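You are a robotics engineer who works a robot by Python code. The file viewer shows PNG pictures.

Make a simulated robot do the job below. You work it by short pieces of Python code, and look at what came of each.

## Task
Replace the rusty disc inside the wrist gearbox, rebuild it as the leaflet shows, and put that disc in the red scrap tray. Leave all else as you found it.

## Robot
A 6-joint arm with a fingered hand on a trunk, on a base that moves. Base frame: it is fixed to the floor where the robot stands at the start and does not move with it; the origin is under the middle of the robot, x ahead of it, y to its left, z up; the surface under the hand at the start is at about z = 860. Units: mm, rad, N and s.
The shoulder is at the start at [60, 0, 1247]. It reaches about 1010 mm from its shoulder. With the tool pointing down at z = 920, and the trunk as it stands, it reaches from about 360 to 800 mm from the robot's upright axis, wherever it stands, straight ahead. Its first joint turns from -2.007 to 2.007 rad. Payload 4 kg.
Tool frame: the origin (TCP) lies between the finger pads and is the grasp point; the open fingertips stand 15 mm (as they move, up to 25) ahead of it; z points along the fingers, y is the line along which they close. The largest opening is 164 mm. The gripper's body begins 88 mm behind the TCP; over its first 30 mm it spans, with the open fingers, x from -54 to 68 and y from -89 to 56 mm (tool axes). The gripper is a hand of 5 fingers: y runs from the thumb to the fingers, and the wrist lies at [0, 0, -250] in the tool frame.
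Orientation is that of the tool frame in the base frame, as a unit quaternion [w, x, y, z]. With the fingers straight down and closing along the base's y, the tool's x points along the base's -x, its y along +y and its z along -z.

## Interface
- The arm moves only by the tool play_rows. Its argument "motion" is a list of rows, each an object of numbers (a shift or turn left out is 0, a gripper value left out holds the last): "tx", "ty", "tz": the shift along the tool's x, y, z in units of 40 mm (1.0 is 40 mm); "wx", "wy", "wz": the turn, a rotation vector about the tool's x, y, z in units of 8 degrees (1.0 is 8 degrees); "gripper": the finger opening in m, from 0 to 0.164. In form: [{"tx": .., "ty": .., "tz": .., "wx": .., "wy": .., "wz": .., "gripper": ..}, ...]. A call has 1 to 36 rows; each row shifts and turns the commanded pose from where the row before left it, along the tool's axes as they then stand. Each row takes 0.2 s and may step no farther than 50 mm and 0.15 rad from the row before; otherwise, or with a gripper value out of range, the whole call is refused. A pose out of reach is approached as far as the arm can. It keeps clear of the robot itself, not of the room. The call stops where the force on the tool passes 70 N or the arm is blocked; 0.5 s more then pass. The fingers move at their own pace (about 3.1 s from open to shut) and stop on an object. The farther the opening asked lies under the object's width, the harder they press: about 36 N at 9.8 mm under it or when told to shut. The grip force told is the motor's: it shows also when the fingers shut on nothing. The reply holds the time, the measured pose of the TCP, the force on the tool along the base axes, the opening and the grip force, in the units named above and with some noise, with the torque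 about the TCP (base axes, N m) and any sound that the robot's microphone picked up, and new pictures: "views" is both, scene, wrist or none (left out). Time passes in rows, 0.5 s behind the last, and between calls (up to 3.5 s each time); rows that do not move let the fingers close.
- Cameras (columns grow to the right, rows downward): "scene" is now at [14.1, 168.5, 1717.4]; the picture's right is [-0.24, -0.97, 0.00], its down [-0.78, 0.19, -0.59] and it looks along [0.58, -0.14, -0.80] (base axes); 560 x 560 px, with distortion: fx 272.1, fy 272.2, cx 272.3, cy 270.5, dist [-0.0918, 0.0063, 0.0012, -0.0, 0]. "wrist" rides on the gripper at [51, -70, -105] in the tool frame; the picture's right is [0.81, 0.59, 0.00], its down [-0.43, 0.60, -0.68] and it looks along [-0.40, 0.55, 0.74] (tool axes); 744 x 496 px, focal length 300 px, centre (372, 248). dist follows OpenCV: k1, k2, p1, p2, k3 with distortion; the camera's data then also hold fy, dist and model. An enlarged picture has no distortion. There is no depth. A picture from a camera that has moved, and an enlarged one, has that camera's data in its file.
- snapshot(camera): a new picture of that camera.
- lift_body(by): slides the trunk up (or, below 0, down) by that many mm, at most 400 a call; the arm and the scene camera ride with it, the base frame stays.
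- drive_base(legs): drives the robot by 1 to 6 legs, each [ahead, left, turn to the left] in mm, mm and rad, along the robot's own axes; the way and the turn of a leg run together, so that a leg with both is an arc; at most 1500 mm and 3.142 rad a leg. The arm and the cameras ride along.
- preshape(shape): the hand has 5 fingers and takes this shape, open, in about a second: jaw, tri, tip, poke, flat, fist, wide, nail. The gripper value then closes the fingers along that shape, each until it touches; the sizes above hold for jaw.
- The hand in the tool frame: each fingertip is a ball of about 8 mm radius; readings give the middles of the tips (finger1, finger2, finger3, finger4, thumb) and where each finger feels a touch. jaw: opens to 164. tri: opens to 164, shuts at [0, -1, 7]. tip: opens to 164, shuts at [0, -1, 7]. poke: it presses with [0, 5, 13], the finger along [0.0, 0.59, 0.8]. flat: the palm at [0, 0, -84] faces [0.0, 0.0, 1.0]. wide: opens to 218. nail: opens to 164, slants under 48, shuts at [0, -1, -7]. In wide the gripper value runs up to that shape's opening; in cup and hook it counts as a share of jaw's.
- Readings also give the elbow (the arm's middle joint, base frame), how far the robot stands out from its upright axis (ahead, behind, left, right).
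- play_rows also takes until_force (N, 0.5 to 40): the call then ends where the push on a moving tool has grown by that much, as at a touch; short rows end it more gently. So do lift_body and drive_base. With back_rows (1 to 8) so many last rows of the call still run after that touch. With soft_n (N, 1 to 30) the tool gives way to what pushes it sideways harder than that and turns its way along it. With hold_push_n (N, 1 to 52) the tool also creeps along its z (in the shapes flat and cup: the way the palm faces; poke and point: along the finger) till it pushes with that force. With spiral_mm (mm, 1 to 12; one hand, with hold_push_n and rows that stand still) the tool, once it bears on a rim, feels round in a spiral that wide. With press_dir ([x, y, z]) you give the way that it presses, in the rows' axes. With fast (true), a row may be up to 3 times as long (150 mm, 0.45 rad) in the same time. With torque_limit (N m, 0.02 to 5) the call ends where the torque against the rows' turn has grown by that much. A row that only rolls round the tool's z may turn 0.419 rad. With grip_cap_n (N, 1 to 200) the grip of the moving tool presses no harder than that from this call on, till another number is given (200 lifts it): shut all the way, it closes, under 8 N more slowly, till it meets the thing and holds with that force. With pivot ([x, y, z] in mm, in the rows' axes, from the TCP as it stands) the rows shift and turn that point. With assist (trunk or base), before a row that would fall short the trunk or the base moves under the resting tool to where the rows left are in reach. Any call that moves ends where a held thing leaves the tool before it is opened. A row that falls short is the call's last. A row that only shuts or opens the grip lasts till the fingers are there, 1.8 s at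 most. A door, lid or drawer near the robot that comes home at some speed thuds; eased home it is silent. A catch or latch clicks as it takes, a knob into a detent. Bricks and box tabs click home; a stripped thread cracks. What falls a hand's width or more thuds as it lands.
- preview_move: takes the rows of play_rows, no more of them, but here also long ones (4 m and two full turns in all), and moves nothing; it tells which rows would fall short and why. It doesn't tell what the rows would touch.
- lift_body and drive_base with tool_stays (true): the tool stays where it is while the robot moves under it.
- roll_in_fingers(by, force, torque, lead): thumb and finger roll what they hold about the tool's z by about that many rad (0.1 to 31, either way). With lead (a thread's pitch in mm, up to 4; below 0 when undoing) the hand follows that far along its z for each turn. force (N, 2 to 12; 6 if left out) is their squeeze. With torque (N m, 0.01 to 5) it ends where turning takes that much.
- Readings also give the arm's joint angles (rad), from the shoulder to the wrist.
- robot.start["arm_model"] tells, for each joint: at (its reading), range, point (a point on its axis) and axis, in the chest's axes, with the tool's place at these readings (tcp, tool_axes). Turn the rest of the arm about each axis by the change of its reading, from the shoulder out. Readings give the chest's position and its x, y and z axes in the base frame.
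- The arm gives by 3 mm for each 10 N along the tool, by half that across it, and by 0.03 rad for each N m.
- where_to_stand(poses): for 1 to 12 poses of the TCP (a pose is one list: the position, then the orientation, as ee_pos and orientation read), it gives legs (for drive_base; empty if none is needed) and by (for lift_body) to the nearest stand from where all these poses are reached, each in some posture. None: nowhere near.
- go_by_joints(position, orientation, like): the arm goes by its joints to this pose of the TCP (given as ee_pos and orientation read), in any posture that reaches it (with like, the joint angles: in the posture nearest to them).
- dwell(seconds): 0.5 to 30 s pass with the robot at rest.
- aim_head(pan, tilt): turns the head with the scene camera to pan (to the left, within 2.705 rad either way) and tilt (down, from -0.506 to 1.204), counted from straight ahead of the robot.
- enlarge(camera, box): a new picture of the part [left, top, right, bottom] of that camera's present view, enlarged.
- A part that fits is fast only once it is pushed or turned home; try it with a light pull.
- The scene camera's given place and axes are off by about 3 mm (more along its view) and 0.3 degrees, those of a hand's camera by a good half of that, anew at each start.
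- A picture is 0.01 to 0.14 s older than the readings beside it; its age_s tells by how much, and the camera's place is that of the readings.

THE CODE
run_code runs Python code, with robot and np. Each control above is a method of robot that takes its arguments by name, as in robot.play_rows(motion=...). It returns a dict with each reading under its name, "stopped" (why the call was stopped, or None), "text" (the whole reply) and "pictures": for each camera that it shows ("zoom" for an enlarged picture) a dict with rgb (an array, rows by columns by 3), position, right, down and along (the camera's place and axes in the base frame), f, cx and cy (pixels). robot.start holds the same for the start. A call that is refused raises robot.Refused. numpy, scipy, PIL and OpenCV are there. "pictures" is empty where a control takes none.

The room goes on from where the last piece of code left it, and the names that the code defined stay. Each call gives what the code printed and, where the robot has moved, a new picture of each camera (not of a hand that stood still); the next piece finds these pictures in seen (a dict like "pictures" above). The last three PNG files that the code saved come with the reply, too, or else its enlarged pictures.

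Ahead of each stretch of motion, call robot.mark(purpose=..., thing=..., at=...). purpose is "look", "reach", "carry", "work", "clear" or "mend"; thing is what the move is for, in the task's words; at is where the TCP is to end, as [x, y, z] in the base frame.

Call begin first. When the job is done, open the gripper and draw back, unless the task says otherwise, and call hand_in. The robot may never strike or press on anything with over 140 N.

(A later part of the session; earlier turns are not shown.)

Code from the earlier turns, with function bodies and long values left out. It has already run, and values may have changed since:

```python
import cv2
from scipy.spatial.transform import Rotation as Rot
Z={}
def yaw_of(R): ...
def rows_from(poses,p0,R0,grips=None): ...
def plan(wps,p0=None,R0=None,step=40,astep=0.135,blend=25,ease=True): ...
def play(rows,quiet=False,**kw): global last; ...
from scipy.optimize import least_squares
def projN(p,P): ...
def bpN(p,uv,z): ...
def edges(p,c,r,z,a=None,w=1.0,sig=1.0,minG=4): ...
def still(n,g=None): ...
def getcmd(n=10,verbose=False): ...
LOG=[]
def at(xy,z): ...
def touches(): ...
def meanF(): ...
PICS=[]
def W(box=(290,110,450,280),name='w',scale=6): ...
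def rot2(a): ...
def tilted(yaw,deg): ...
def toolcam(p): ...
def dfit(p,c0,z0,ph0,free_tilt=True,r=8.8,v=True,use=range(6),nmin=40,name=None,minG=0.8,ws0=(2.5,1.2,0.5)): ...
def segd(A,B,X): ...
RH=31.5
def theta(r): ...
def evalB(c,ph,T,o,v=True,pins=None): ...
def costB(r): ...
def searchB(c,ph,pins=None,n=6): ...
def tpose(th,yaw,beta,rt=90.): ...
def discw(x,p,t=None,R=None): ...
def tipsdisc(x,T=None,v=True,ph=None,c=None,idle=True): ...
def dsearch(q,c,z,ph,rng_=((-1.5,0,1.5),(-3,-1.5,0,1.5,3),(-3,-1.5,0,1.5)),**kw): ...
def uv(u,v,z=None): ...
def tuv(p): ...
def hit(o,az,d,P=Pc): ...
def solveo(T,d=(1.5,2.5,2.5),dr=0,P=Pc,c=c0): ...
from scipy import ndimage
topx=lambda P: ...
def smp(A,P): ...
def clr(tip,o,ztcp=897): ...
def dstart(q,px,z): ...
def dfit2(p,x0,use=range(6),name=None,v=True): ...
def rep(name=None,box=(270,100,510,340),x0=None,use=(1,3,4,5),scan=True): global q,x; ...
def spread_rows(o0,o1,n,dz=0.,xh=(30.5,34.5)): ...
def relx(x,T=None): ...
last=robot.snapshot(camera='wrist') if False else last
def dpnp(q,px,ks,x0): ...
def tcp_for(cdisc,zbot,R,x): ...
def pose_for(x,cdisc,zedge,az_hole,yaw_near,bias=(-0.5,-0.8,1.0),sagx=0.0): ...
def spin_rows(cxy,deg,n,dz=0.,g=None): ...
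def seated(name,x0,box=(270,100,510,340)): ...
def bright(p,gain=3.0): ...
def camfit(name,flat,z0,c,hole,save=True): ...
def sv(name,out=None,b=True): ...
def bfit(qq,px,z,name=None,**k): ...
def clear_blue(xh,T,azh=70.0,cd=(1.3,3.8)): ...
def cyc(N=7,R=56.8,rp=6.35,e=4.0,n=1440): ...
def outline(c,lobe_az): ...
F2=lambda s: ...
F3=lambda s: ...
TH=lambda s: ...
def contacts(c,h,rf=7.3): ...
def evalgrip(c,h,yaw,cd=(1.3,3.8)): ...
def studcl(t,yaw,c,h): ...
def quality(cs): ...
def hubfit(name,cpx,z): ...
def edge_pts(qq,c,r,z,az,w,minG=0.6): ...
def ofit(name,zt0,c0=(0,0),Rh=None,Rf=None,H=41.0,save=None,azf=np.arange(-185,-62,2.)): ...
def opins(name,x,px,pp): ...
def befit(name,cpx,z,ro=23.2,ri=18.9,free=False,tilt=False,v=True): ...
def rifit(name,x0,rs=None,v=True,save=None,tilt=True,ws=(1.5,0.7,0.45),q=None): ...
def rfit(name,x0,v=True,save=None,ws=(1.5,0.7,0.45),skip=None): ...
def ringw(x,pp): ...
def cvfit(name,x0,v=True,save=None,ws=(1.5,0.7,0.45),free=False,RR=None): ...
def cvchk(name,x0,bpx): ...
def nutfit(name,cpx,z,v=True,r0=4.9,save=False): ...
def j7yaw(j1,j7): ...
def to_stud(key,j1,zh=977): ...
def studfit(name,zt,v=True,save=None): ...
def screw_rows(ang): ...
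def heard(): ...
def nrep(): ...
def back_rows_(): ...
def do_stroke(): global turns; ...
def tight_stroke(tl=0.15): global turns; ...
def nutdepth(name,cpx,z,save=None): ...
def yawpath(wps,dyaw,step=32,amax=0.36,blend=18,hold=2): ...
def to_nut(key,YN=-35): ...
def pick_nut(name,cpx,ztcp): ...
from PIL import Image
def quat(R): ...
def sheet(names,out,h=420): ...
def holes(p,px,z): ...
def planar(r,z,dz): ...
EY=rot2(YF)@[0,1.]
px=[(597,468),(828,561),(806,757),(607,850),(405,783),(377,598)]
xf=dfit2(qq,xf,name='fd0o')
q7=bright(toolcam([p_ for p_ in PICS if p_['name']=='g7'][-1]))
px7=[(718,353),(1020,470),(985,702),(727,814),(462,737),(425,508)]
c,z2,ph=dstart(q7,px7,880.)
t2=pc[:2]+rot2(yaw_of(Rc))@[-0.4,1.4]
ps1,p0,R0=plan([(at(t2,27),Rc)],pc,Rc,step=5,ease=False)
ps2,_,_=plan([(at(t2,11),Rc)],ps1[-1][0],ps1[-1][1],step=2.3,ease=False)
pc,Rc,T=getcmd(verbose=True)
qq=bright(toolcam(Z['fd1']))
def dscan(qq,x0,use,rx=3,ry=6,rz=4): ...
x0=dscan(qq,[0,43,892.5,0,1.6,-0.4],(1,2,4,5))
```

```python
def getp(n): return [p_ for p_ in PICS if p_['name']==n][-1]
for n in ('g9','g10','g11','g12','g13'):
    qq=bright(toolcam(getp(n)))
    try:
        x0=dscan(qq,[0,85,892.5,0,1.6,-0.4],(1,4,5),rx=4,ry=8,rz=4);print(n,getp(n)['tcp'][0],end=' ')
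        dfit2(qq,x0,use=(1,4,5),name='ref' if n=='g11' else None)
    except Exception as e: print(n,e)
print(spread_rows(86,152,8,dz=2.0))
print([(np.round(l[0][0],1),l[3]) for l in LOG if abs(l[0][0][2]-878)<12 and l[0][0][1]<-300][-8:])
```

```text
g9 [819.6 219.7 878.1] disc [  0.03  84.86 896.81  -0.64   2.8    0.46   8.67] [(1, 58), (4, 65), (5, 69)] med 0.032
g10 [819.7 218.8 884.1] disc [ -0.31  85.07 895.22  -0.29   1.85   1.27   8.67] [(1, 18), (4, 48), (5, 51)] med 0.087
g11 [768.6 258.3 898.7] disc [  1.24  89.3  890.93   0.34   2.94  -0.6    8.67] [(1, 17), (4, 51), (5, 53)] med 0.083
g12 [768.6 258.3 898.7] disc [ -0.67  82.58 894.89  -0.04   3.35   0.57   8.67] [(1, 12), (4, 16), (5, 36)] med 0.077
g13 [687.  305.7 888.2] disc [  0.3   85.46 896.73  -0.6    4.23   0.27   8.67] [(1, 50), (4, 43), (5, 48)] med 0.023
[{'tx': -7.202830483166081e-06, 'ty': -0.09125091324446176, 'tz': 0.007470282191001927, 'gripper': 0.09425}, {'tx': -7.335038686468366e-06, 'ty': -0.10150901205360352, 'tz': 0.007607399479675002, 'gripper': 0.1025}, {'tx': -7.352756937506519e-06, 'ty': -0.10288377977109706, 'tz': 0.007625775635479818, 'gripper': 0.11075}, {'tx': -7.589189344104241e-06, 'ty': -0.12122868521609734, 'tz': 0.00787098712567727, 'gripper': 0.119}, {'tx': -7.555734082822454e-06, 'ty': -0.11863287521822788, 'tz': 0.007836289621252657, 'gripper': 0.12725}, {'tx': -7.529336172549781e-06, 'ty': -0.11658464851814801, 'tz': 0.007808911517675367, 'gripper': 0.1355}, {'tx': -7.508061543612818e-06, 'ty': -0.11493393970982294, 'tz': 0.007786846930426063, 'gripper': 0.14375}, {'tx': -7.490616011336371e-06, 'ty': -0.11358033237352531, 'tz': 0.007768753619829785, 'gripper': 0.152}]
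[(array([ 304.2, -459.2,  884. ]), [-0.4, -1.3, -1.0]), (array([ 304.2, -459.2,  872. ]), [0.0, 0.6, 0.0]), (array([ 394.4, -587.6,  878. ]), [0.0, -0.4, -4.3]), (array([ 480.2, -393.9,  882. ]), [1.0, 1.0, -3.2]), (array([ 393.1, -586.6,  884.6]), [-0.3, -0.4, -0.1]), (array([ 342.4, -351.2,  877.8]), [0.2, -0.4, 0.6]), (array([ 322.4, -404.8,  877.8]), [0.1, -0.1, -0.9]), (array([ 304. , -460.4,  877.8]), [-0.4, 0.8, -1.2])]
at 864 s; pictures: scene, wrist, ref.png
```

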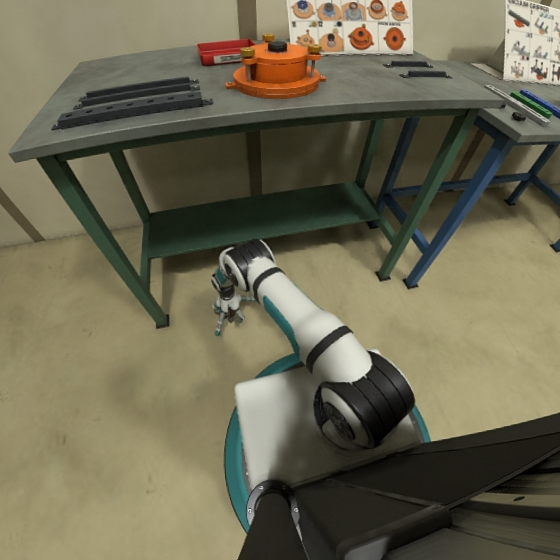

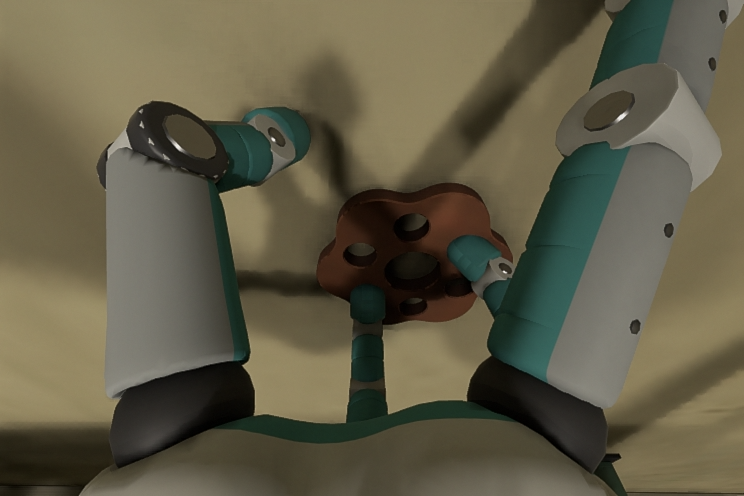

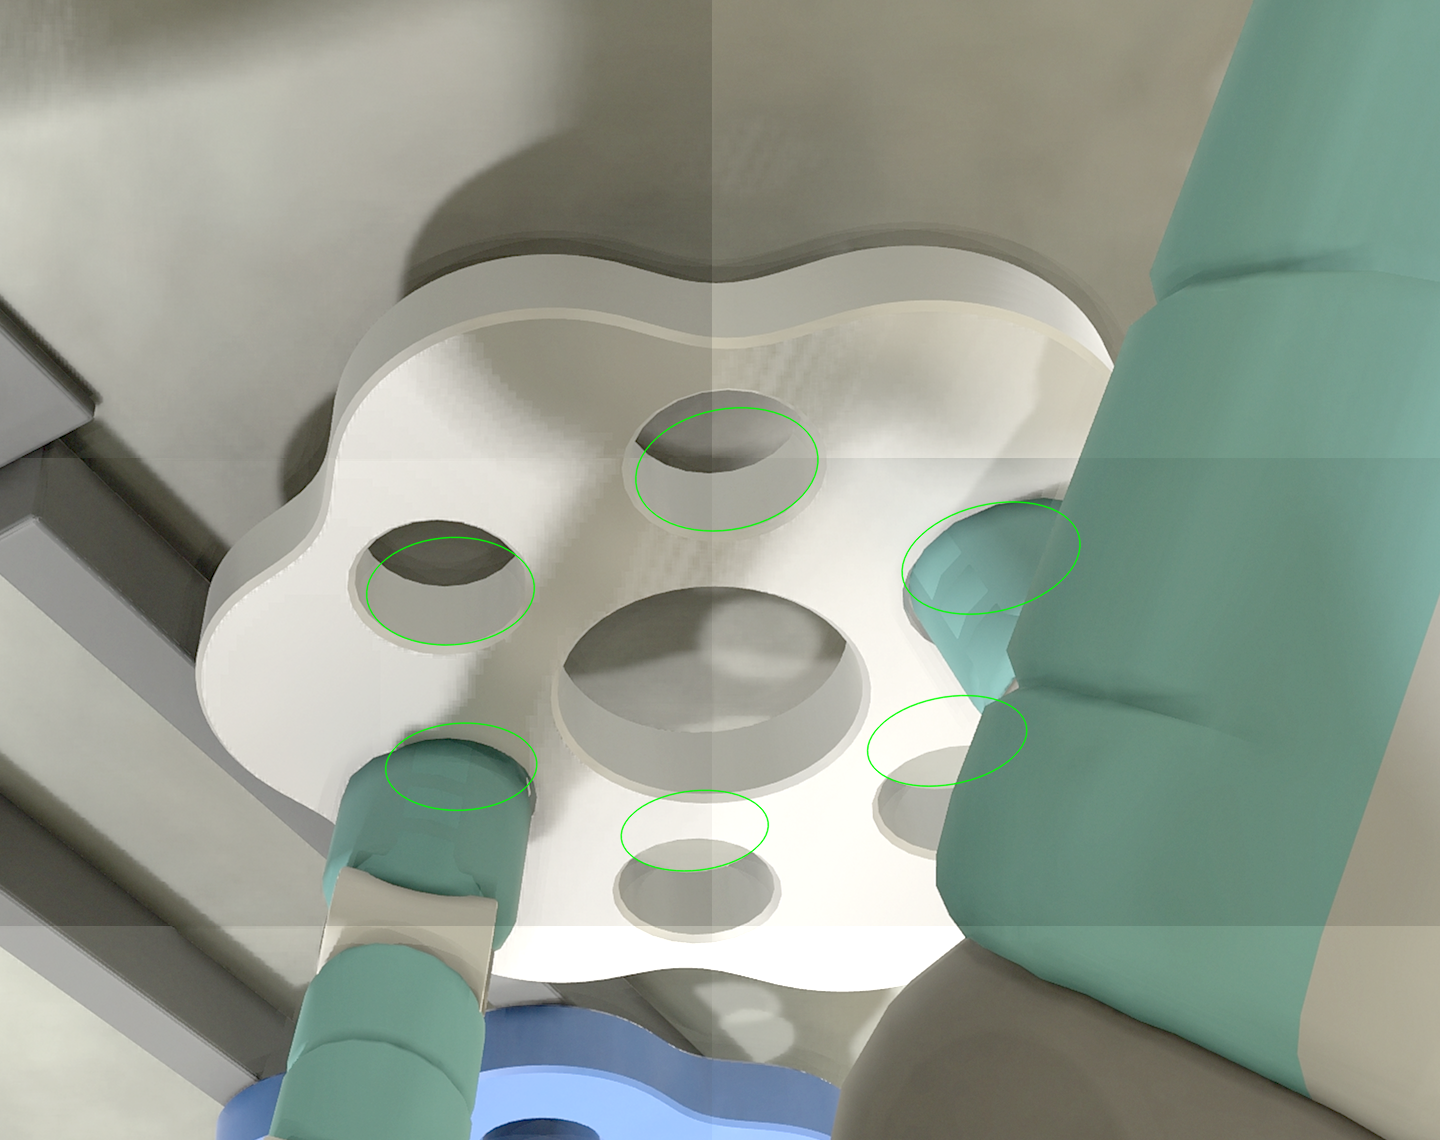

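```python
play(spread_rows(86,152,8,dz=3.4)+still(7));print(touches(),meanF())
p=W((330,170,570,360),'fd2',6)
pc,Rc,T=getcmd(verbose=True);print(T)
qq=bright(toolcam(Z['fd2']))
x0=dscan(qq,[0,85,895.5,0,2,-0.4],(1,4,5),rx=3,ry=6,rz=4);x2=dfit2(qq,x0,use=(1,4,5),name='fd2o')
```

```text
{'stopped': None, 'time_s': 867.5, 'ee_pos': [411.5, 79.6, 14.5], 'force': [-7.6, -3.5, 8.8], 'moment': [0.48, -0.29, 0.11], 'grip_width': 147.8, 'finger_force': 0.0, 'joint angles': [-0.353, 1.466, 0.0, 1.279, 0.028, 0.403, -0.271]} yaw -75.0 zaxis [  -1.1    1.1 -100. ]
   > mean force: [-5.47, -2.15, 11.49]
   > touch: [-, [37.7, 76.3, 9.7], [-39.7, 79.5, 6.0], -, -]
   > joints allow a turn about the tool's z of: [3.142, -2.793]
   > stops so far: 2, the hardest at 105 N
[None, [37.7, 76.3, 9.7], [-39.7, 79.5, 6.0], None, None] [-5.47 -2.15 11.49]
cmd [413.92  80.58  12.76] yaw -75.20 z [ -1.3   -0.37 -99.99] rms 0.32 10
[[ 112.9   -35.97  -10.85]
 [  30.88   75.89    6.39]
 [ -31.94   78.97    5.28]
 [-113.1   -37.05  -10.75]
 [   0.08  -84.06    7.25]]
disc [  1.06  80.5  894.81   1.49   2.05  -1.28   8.67] [(1, 62), (4, 68), (5, 66)] med 0.025
at 868 s; pictures: scene, wrist, fd2.png, fd2o.png
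```

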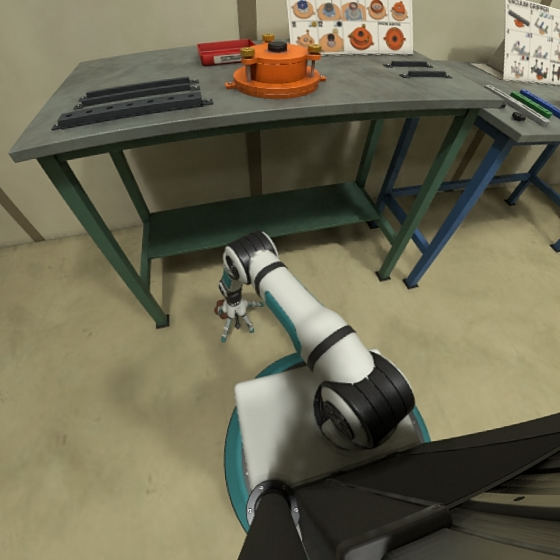

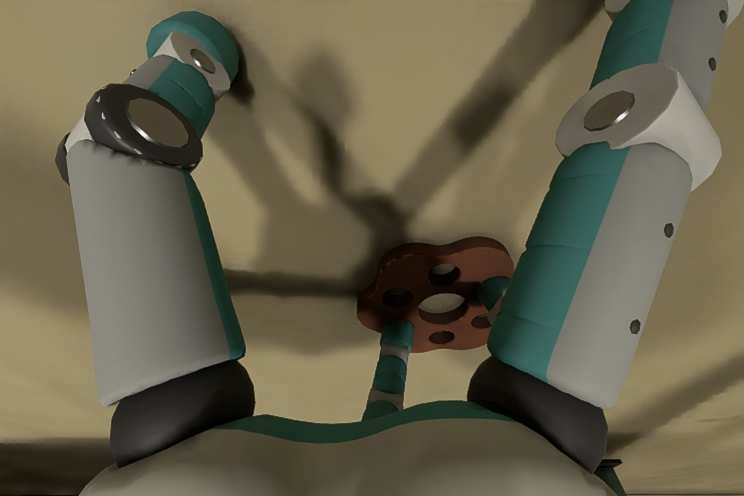

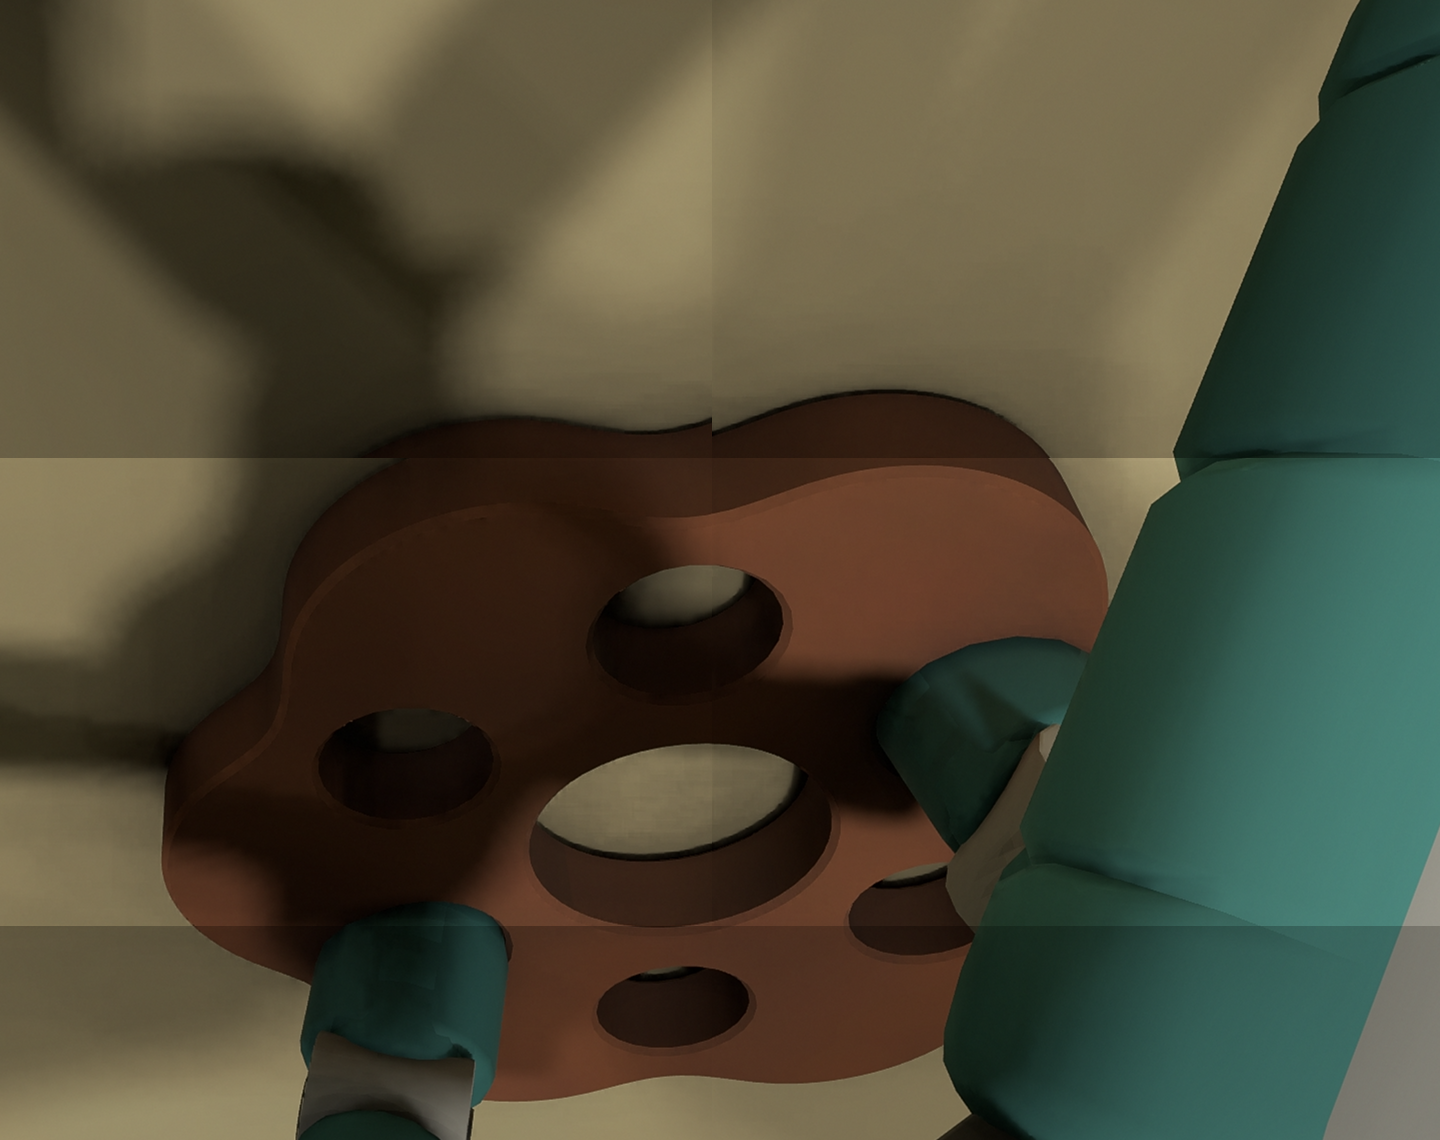

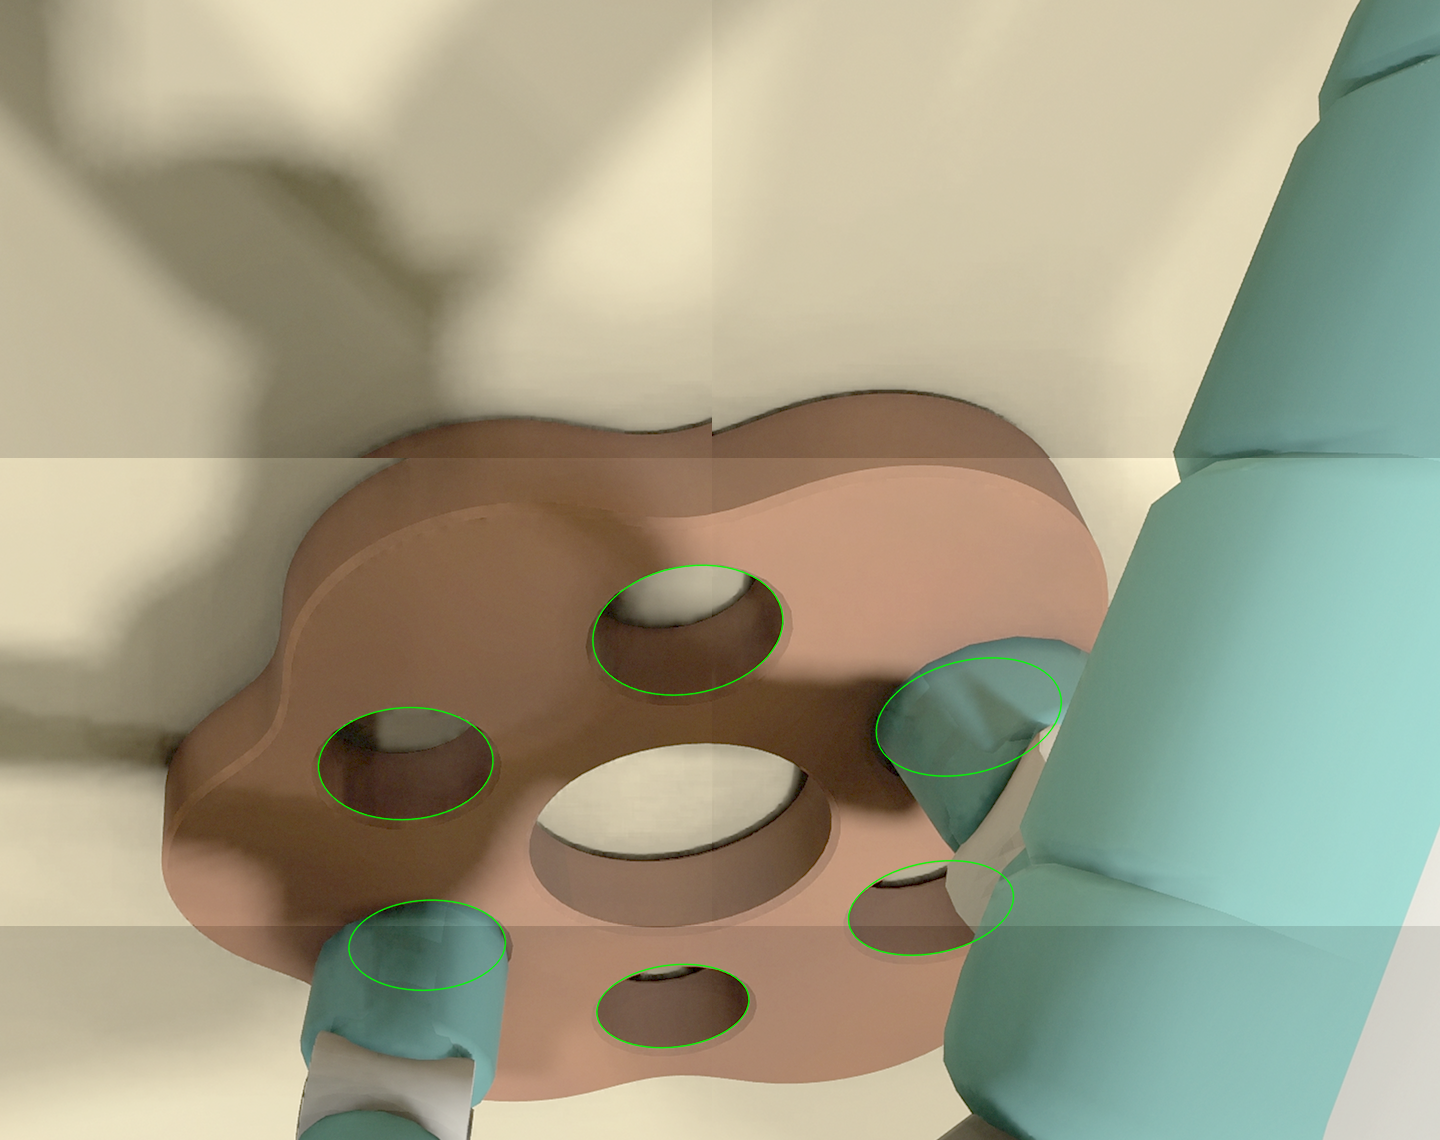

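```python
pc,Rc,T=getcmd()
robot.mark(purpose='carry',thing='rusty disc',at=[float(v_) for v_ in uv(80,180,885.)])
ps1,p0,R0=plan([(at(pc[:2]-4.5*EY,pc[2]+7),Rc)],pc,Rc,step=2.2,ease=False)
ps2,_,_=plan([(at(pc[:2]-12*EY,pc[2]+30),Rc)],ps1[-1][0],ps1[-1][1],step=6)
play(rows_from(ps1+ps2,p0,R0)+still(3));print(touches(),meanF())
def dchk(name,x0,box=(330,170,570,360)):
    p=W(box,name,6);pc,Rc,T=getcmd();print('t',last['time_s'],'tips',T[1],T[2],'touch',touches()[1:3])
    qq=bright(toolcam(Z[name]));best=None
    for tl in (x0[4]-8,x0[4],x0[4]+8):
        y0=np.array(x0[:6],float);y0[4]=tl
        y0=dscan(qq,y0,(1,4,5),rx=1.8,ry=4.2,rz=3.2)
        try: y=dfit2(qq,y0,use=(1,4,5),v=False)
        except Exception: continue
        Rr=Rot.from_rotvec([y[4]/100,y[5]/100,0]).as_matrix()
        n=sum(len(edges(qq,(y[:3]+Rr@np.r_[rot2(y[3]+60*k)@[RH,0],0])[:2],8.67,(y[:3]+Rr@np.r_[rot2(y[3]+60*k)@[RH,0],0])[2],np.arange(0,360,5.),0.3,minG=0.8)) for k in (1,4,5))
        if best is None or n>best[0]: best=(n,y)
    return dfit2(qq,best[1],use=(1,4,5),name=name+'o')
x3=dchk('fd3',[0.5,84,896,0.5,3,-0.5])
```

```text
{'stopped': None, 'time_s': 870.9, 'ee_pos': [402.2, 77.0, 41.3], 'force': [0.3, -0.5, -4.4], 'moment': [-0.11, 0.37, -0.01], 'grip_width': 152.4, 'finger_force': 0.1, 'joint angles': [-0.354, 1.386, 0.0, 1.372, -0.014, 0.41, -0.225]} yaw -75.2 zaxis [  -2.9   -0.8 -100. ]
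   > mean force: [0.22, 0.06, -4.44]
   > touch: [-, [40.2, 86.3, 4.3], [-38.7, 83.8, 3.6], -, -]
   > joints allow a turn about the tool's z of: [3.142, -2.793]
   > stops so far: 2, the hardest at 105 N
[None, [40.2, 86.3, 4.3], [-38.7, 83.8, 3.6], None, None] [ 0.22  0.06 -4.44]
t 870.9 tips [31.97 81.93  4.03] [-31.14  81.83   3.  ] touch [[40.2, 86.3, 4.3], [-38.7, 83.8, 3.6]]
disc [ -0.01  85.88 897.13  -1.26  10.05   0.49   8.67] [(1, 40), (4, 48), (5, 43)] med 0.040
at 871 s; pictures: scene, wrist, fd3.png, fd3o.png
```

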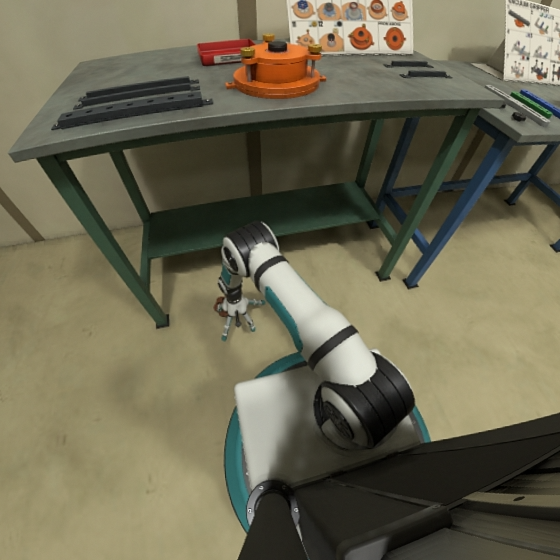

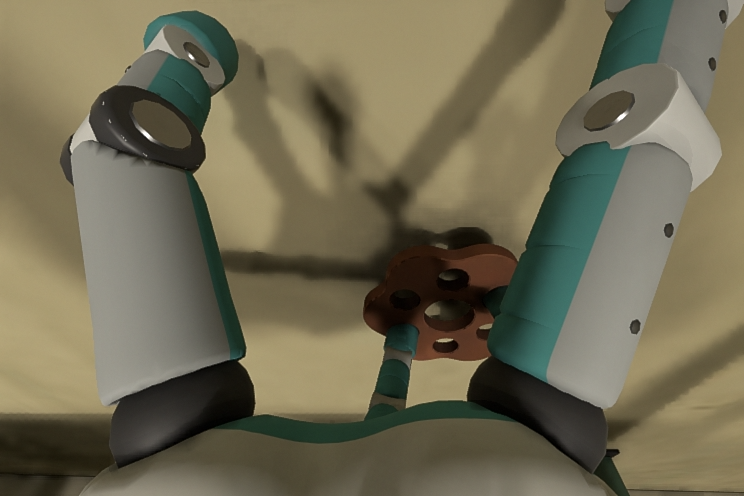

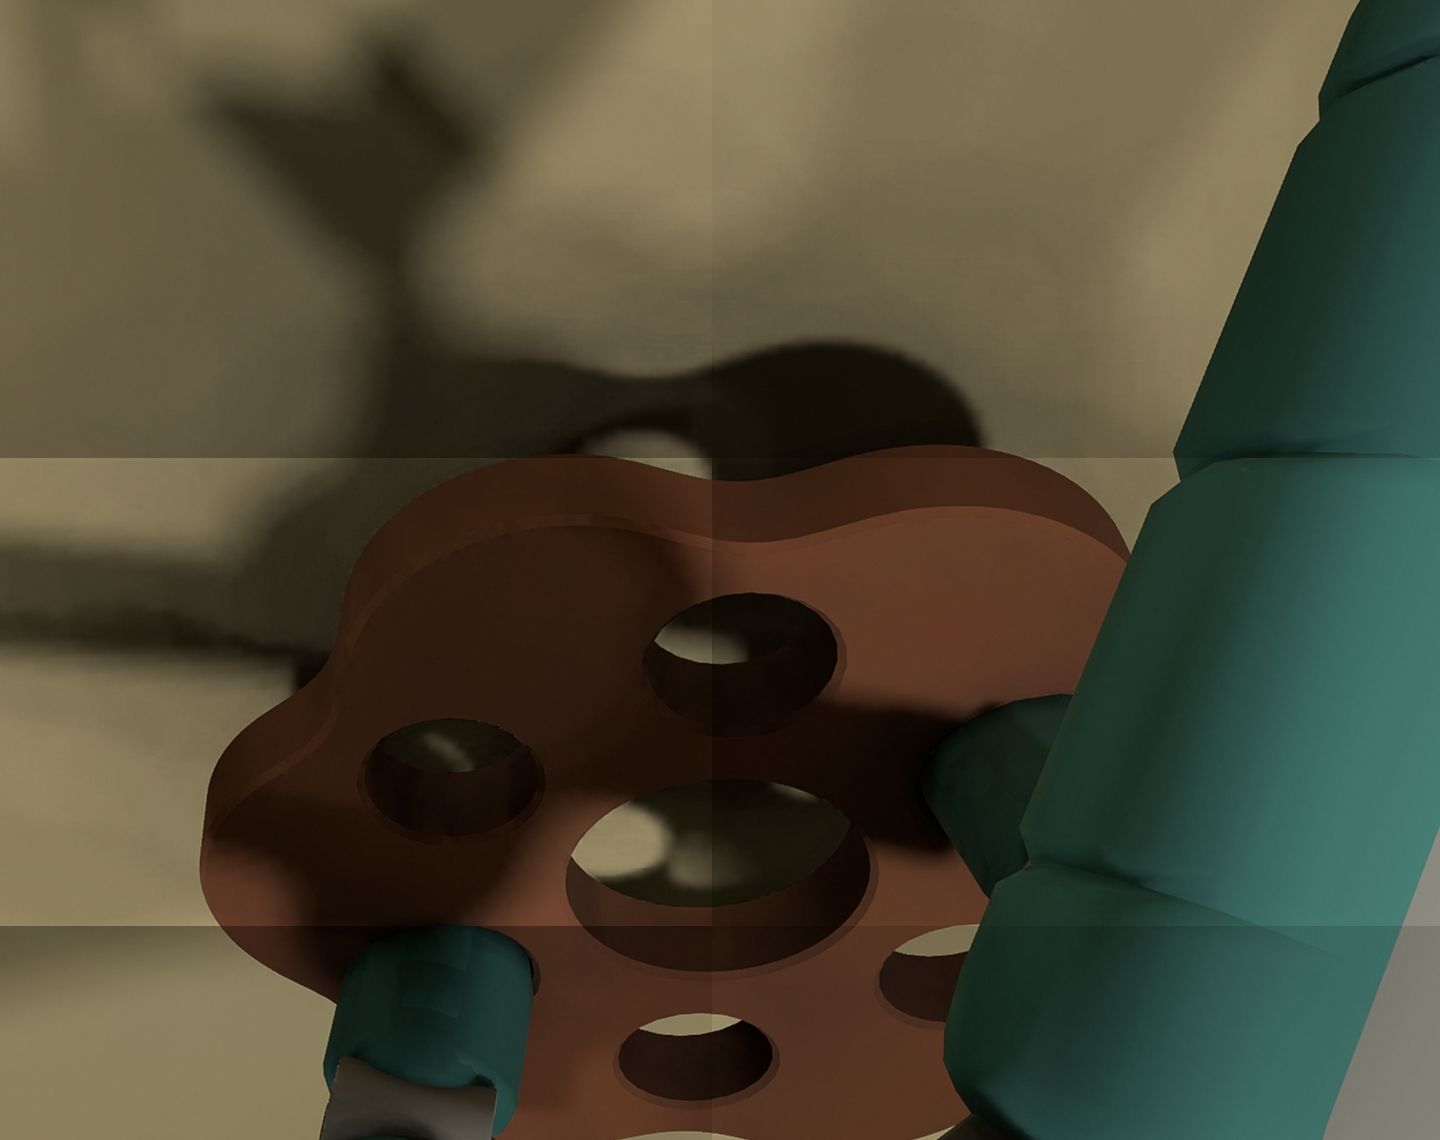

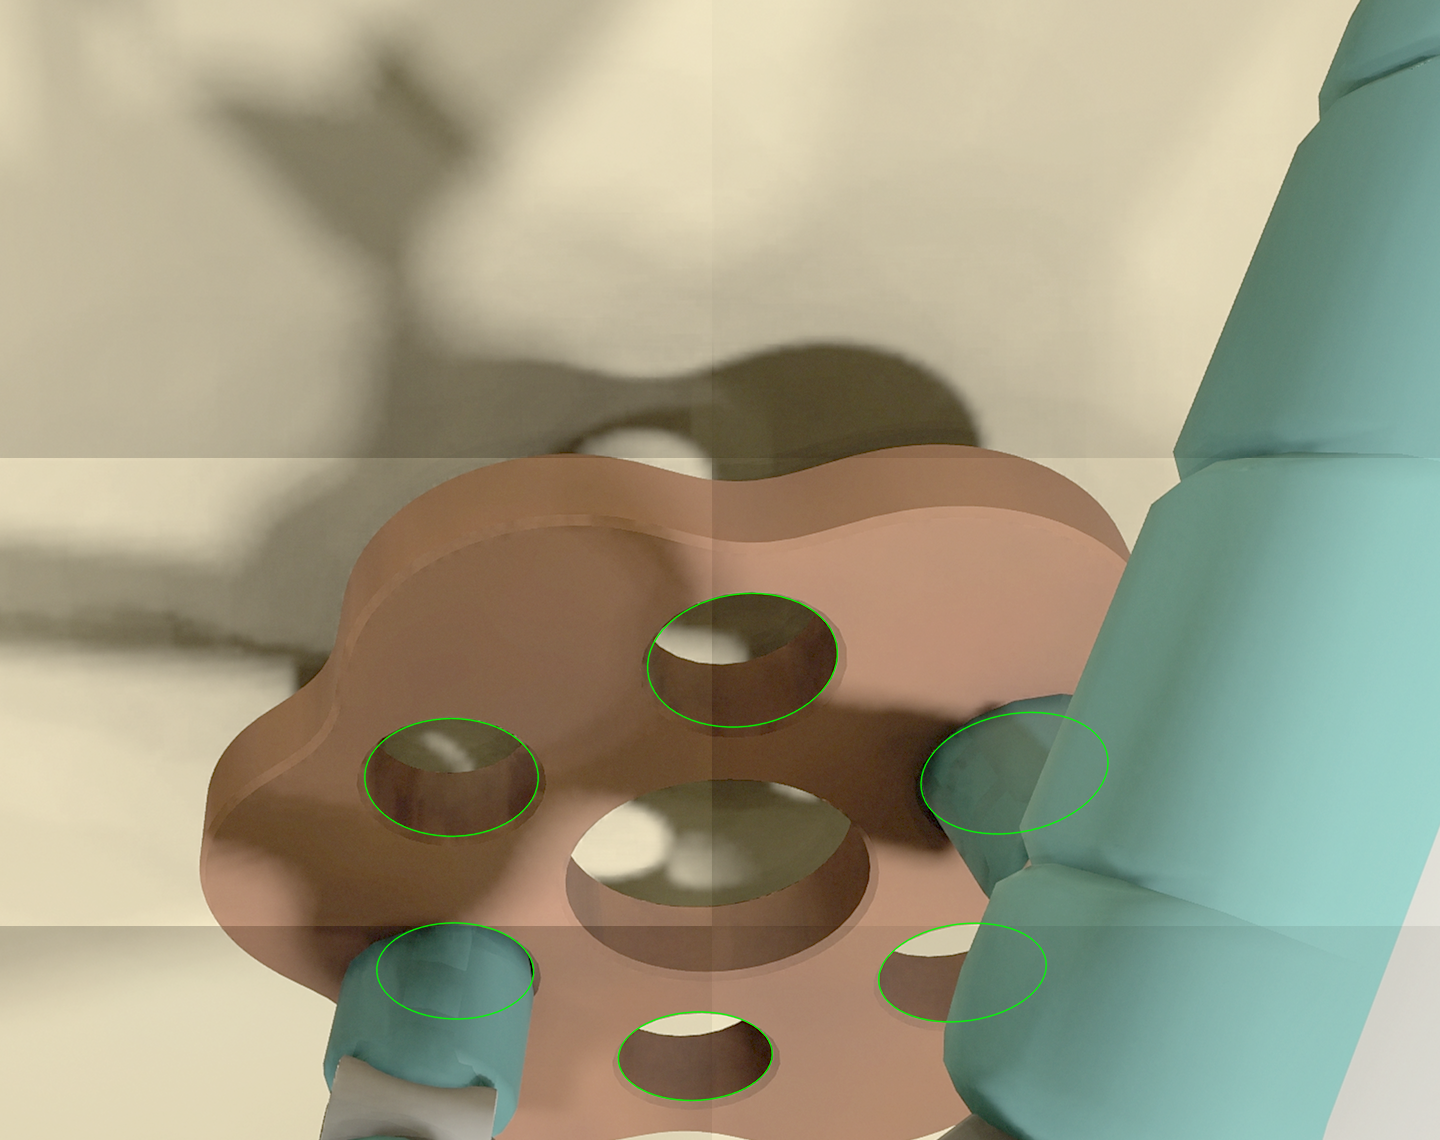

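```python
def smooth(wps,vmax=24,n_ramp=4,blend=60):
    """rows along wps with a soft speed ramp at both ends"""
    pc,Rc,_=getcmd()
    ps,p0,R0=plan(wps,pc,Rc,step=1.0,astep=0.004,blend=blend,ease=False)
    L=len(ps);n=int(np.ceil(L/vmax+n_ramp))
    w=np.minimum(1,np.minimum(np.arange(1,n+1),np.arange(n,0,-1))/(n_ramp+1))
    idx=np.clip(np.round(np.cumsum(w)/w.sum()*L).astype(int)-1,0,L-1)
    return rows_from([ps[i] for i in idx],p0,R0)
RT_=tilted(-109,1.0)
rows=smooth([(uv(205,-290,150),tilted(-90,1.0)),(uv(200,-335,365),RT_)],vmax=24)
print(len(rows),robot.preview_move(motion=rows)['text'])
```

```text
20 every row is in reach
fingertips at the last pose, as now bent (base frame): [[242.0, 252.0, 377.0], [327.0, 137.0, 359.0], [306.0, 77.0, 360.0], [167.0, 38.0, 376.0], [159.0, 161.0, 359.0]]
at 871 s; pictures: scene, wrist
```

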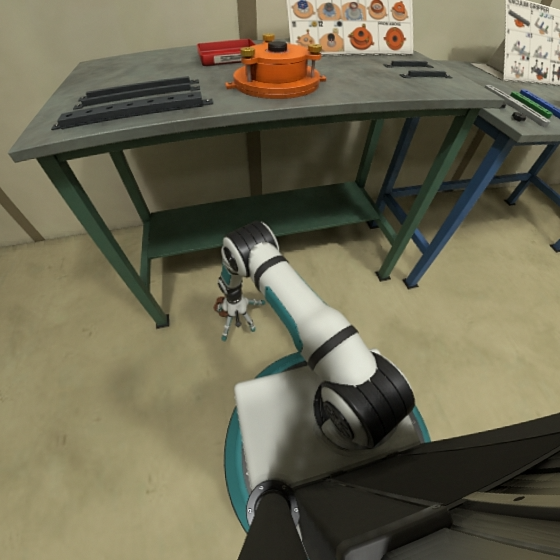

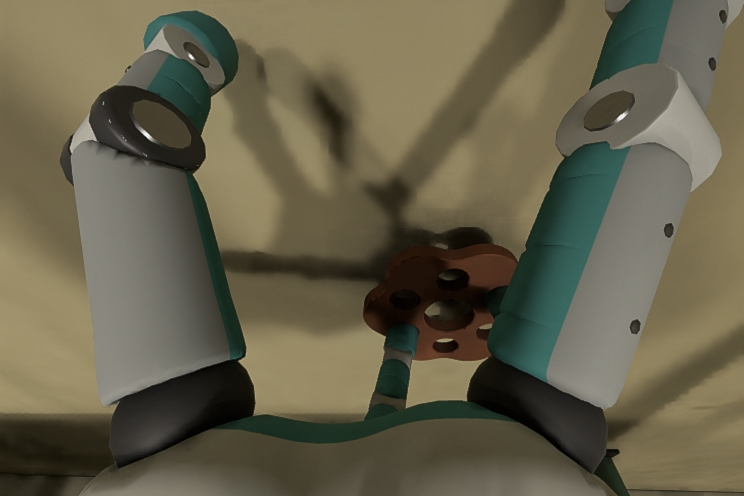

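```python
play(rows+still(3));print(meanF())
x4=dchk('fd4',x3)
```

```text
{'stopped': None, 'time_s': 876.0, 'ee_pos': [239.6, 133.7, 364.4], 'force': [-0.4, 0.0, -3.9], 'moment': [0.16, 0.33, 0.01], 'grip_width': 151.7, 'finger_force': 0.1, 'joint angles': [-0.501, 0.332, 0.0, 2.295, 0.021, 0.539, 0.475]} yaw -108.8 zaxis [  -2.6    0.6 -100. ]
   > mean force: [0.1, 0.0, -4.48]
   > touch: [-, [40.0, 84.2, 3.9], [-39.1, 83.4, 5.3], -, -]
   > joints allow a turn about the tool's z of: [2.443, -3.491]
   > stops so far: 2, the hardest at 105 N
[ 0.1   0.   -4.48]
t 876.0 tips [32.06 80.07  3.75] [-30.98  79.81   4.8 ] touch [[40.0, 84.2, 3.9], [-39.1, 83.4, 5.3]]
disc [  1.84  87.49 888.22  -3.35   6.69  -1.51   8.67] [(1, 23), (4, 48), (5, 39)] med 0.194
at 876 s; pictures: scene, wrist, fd4.png, fd4o.png
```

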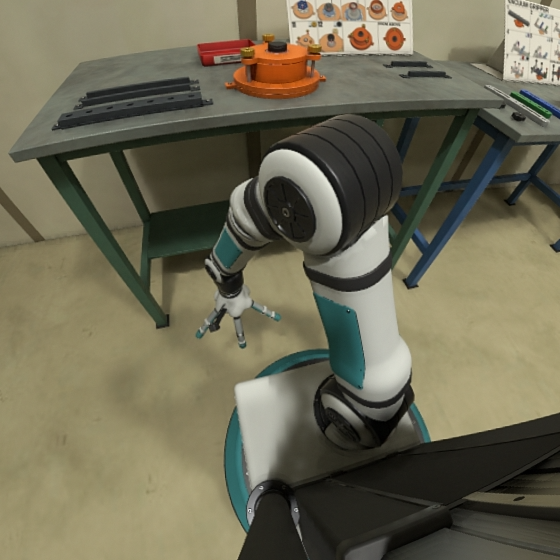

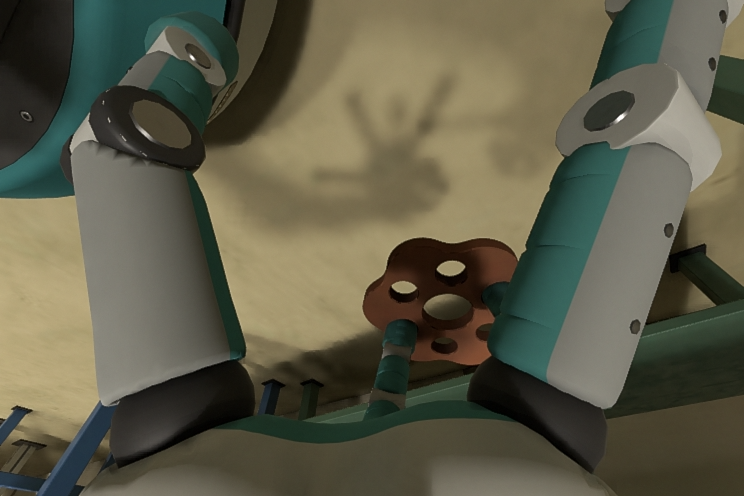

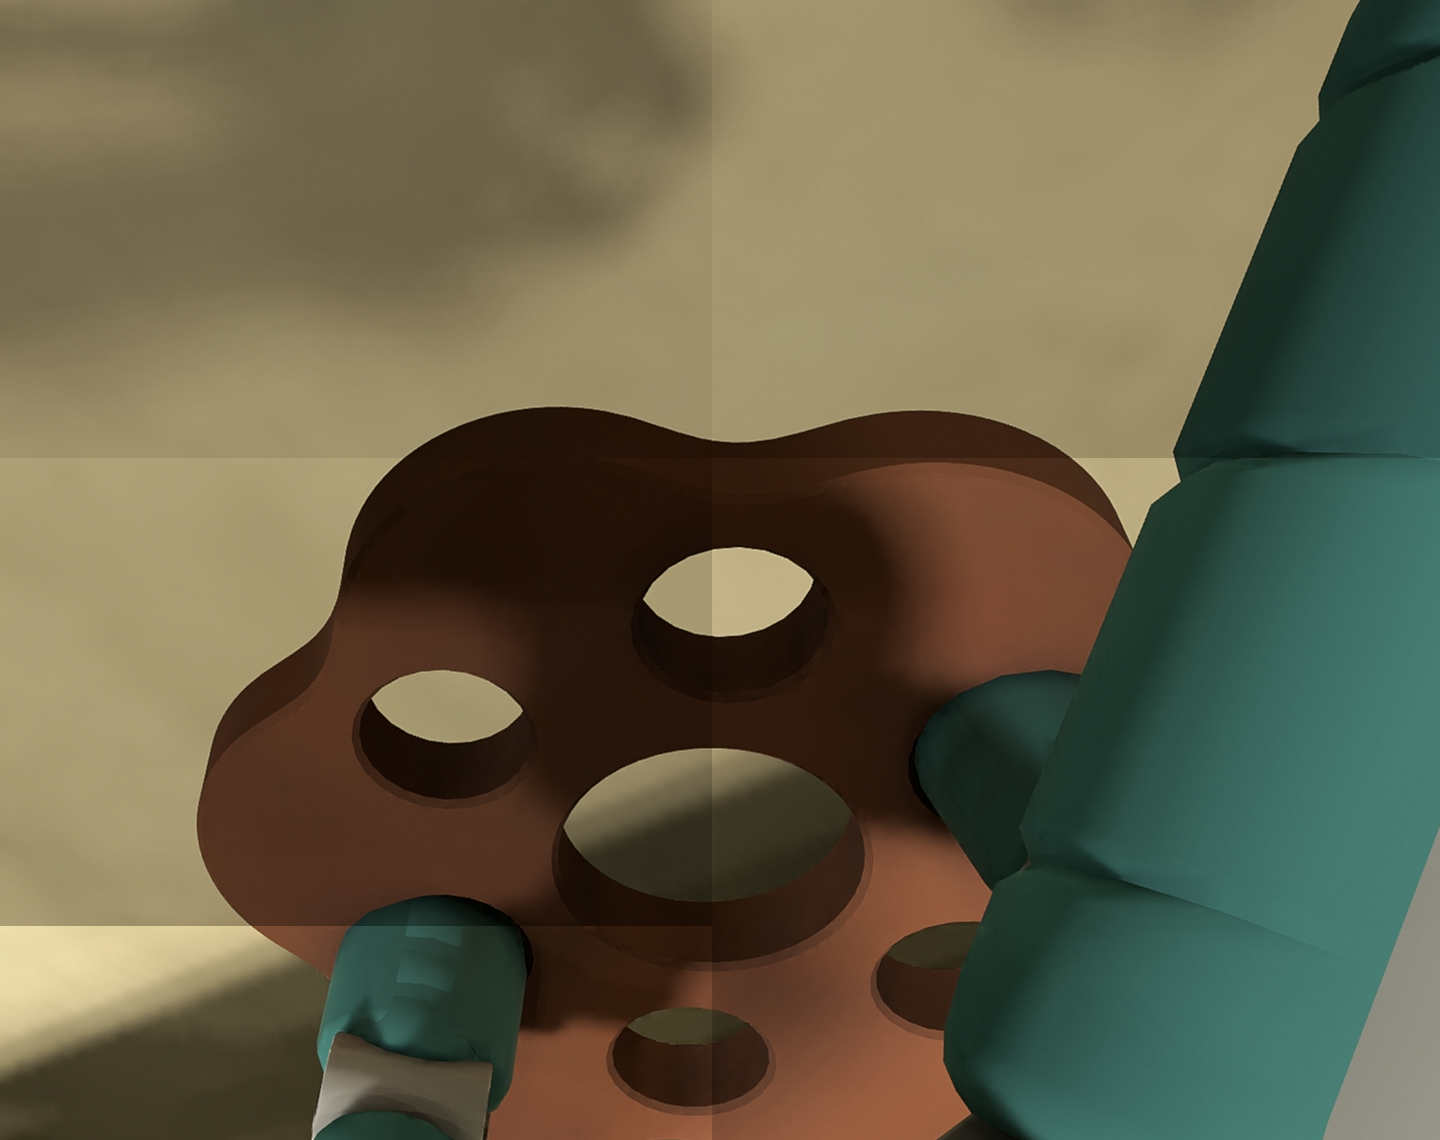

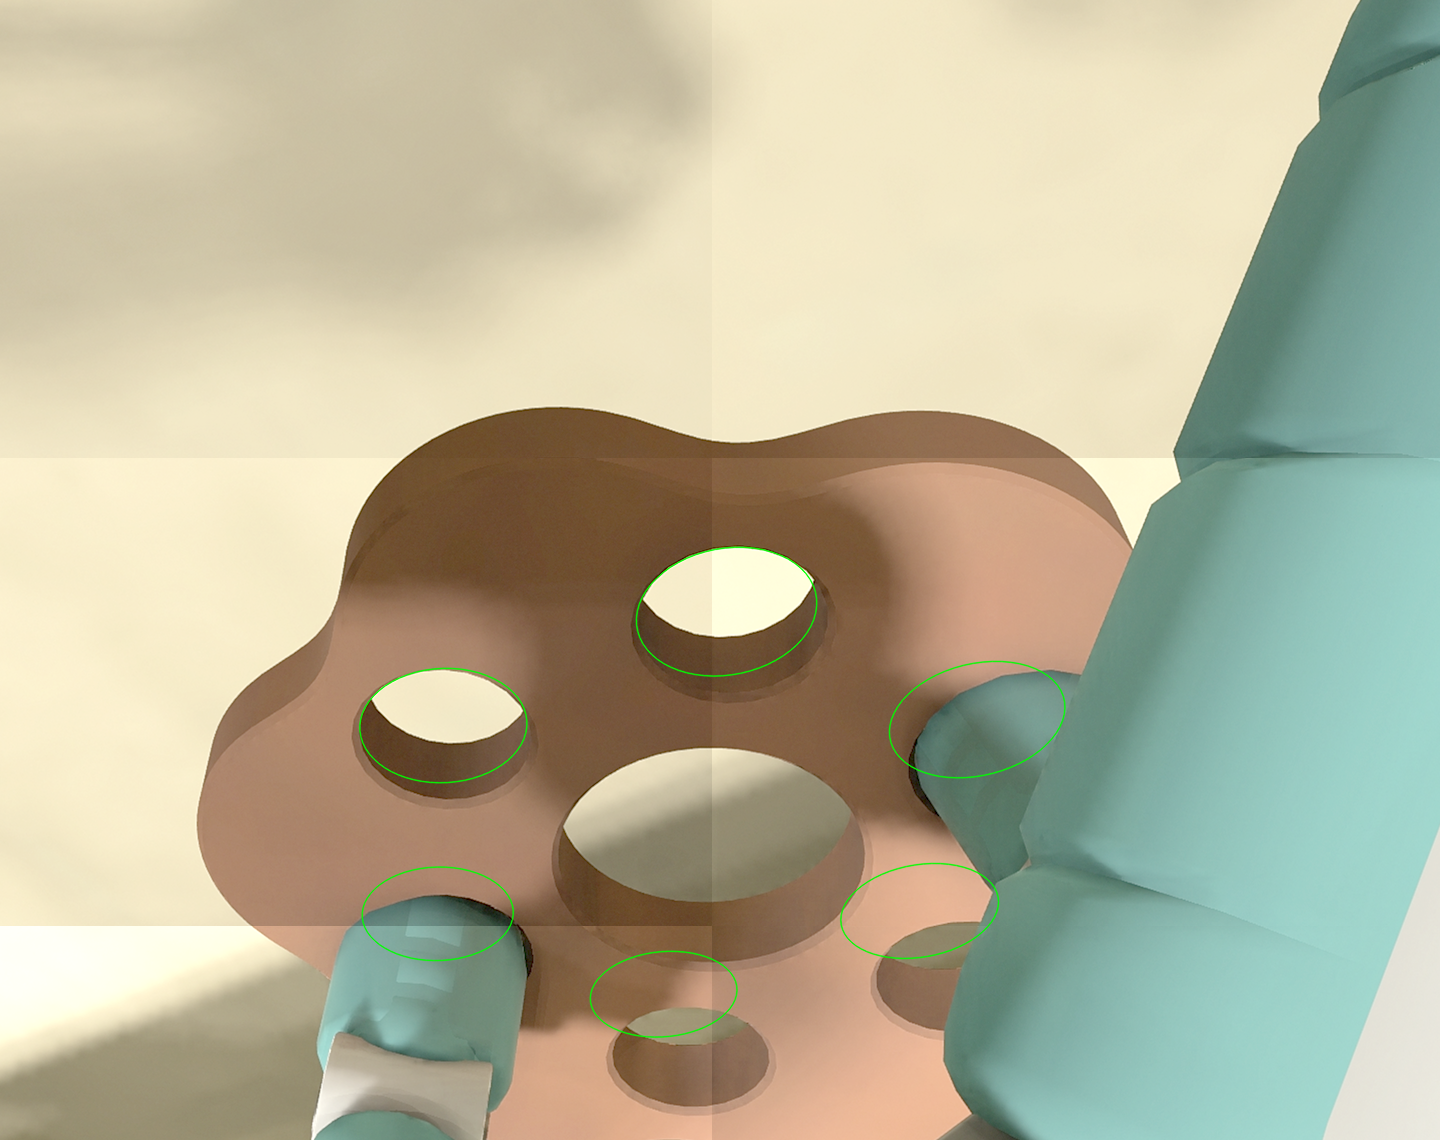

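```python
def dpts(name,pts,x0=(0,84,896,0,15,0)):
    qq=bright(toolcam(Z[name]))
    def f(y):
        Rr=Rot.from_rotvec([y[4]/100,y[5]/100,0]).as_matrix()
        P=np.array([y[:3]+(Rr@np.r_[rot2(y[3]+60*k)@[RH,0],0] if k>=0 else 0) for k in pts])
        return np.r_[(projN(qq,P)-np.array(list(pts.values()))).ravel(),y[5]*0.5]
    s=least_squares(f,np.array(x0,float));print('start',s.x,np.abs(s.fun).max())
    return dfit2(qq,s.x,use=(1,4,5),name=name+'o')
x4=dpts('fd4',{4:(732,617),5:(445,731),1:(690,1054),2:(952,974),-1:(712,848)})
print(x3)
```

```text
start [  0.26  86.11 893.64  -1.73  21.62   0.63] 5.656481541676385
disc [ -0.24  84.4  895.27  -1.36  20.61   0.6    8.67] [(1, 35), (4, 39), (5, 39)] med 0.102
[ -0.01  85.88 897.13  -1.26  10.05   0.49   8.67]
at 876 s; pictures: fd4o.png
```

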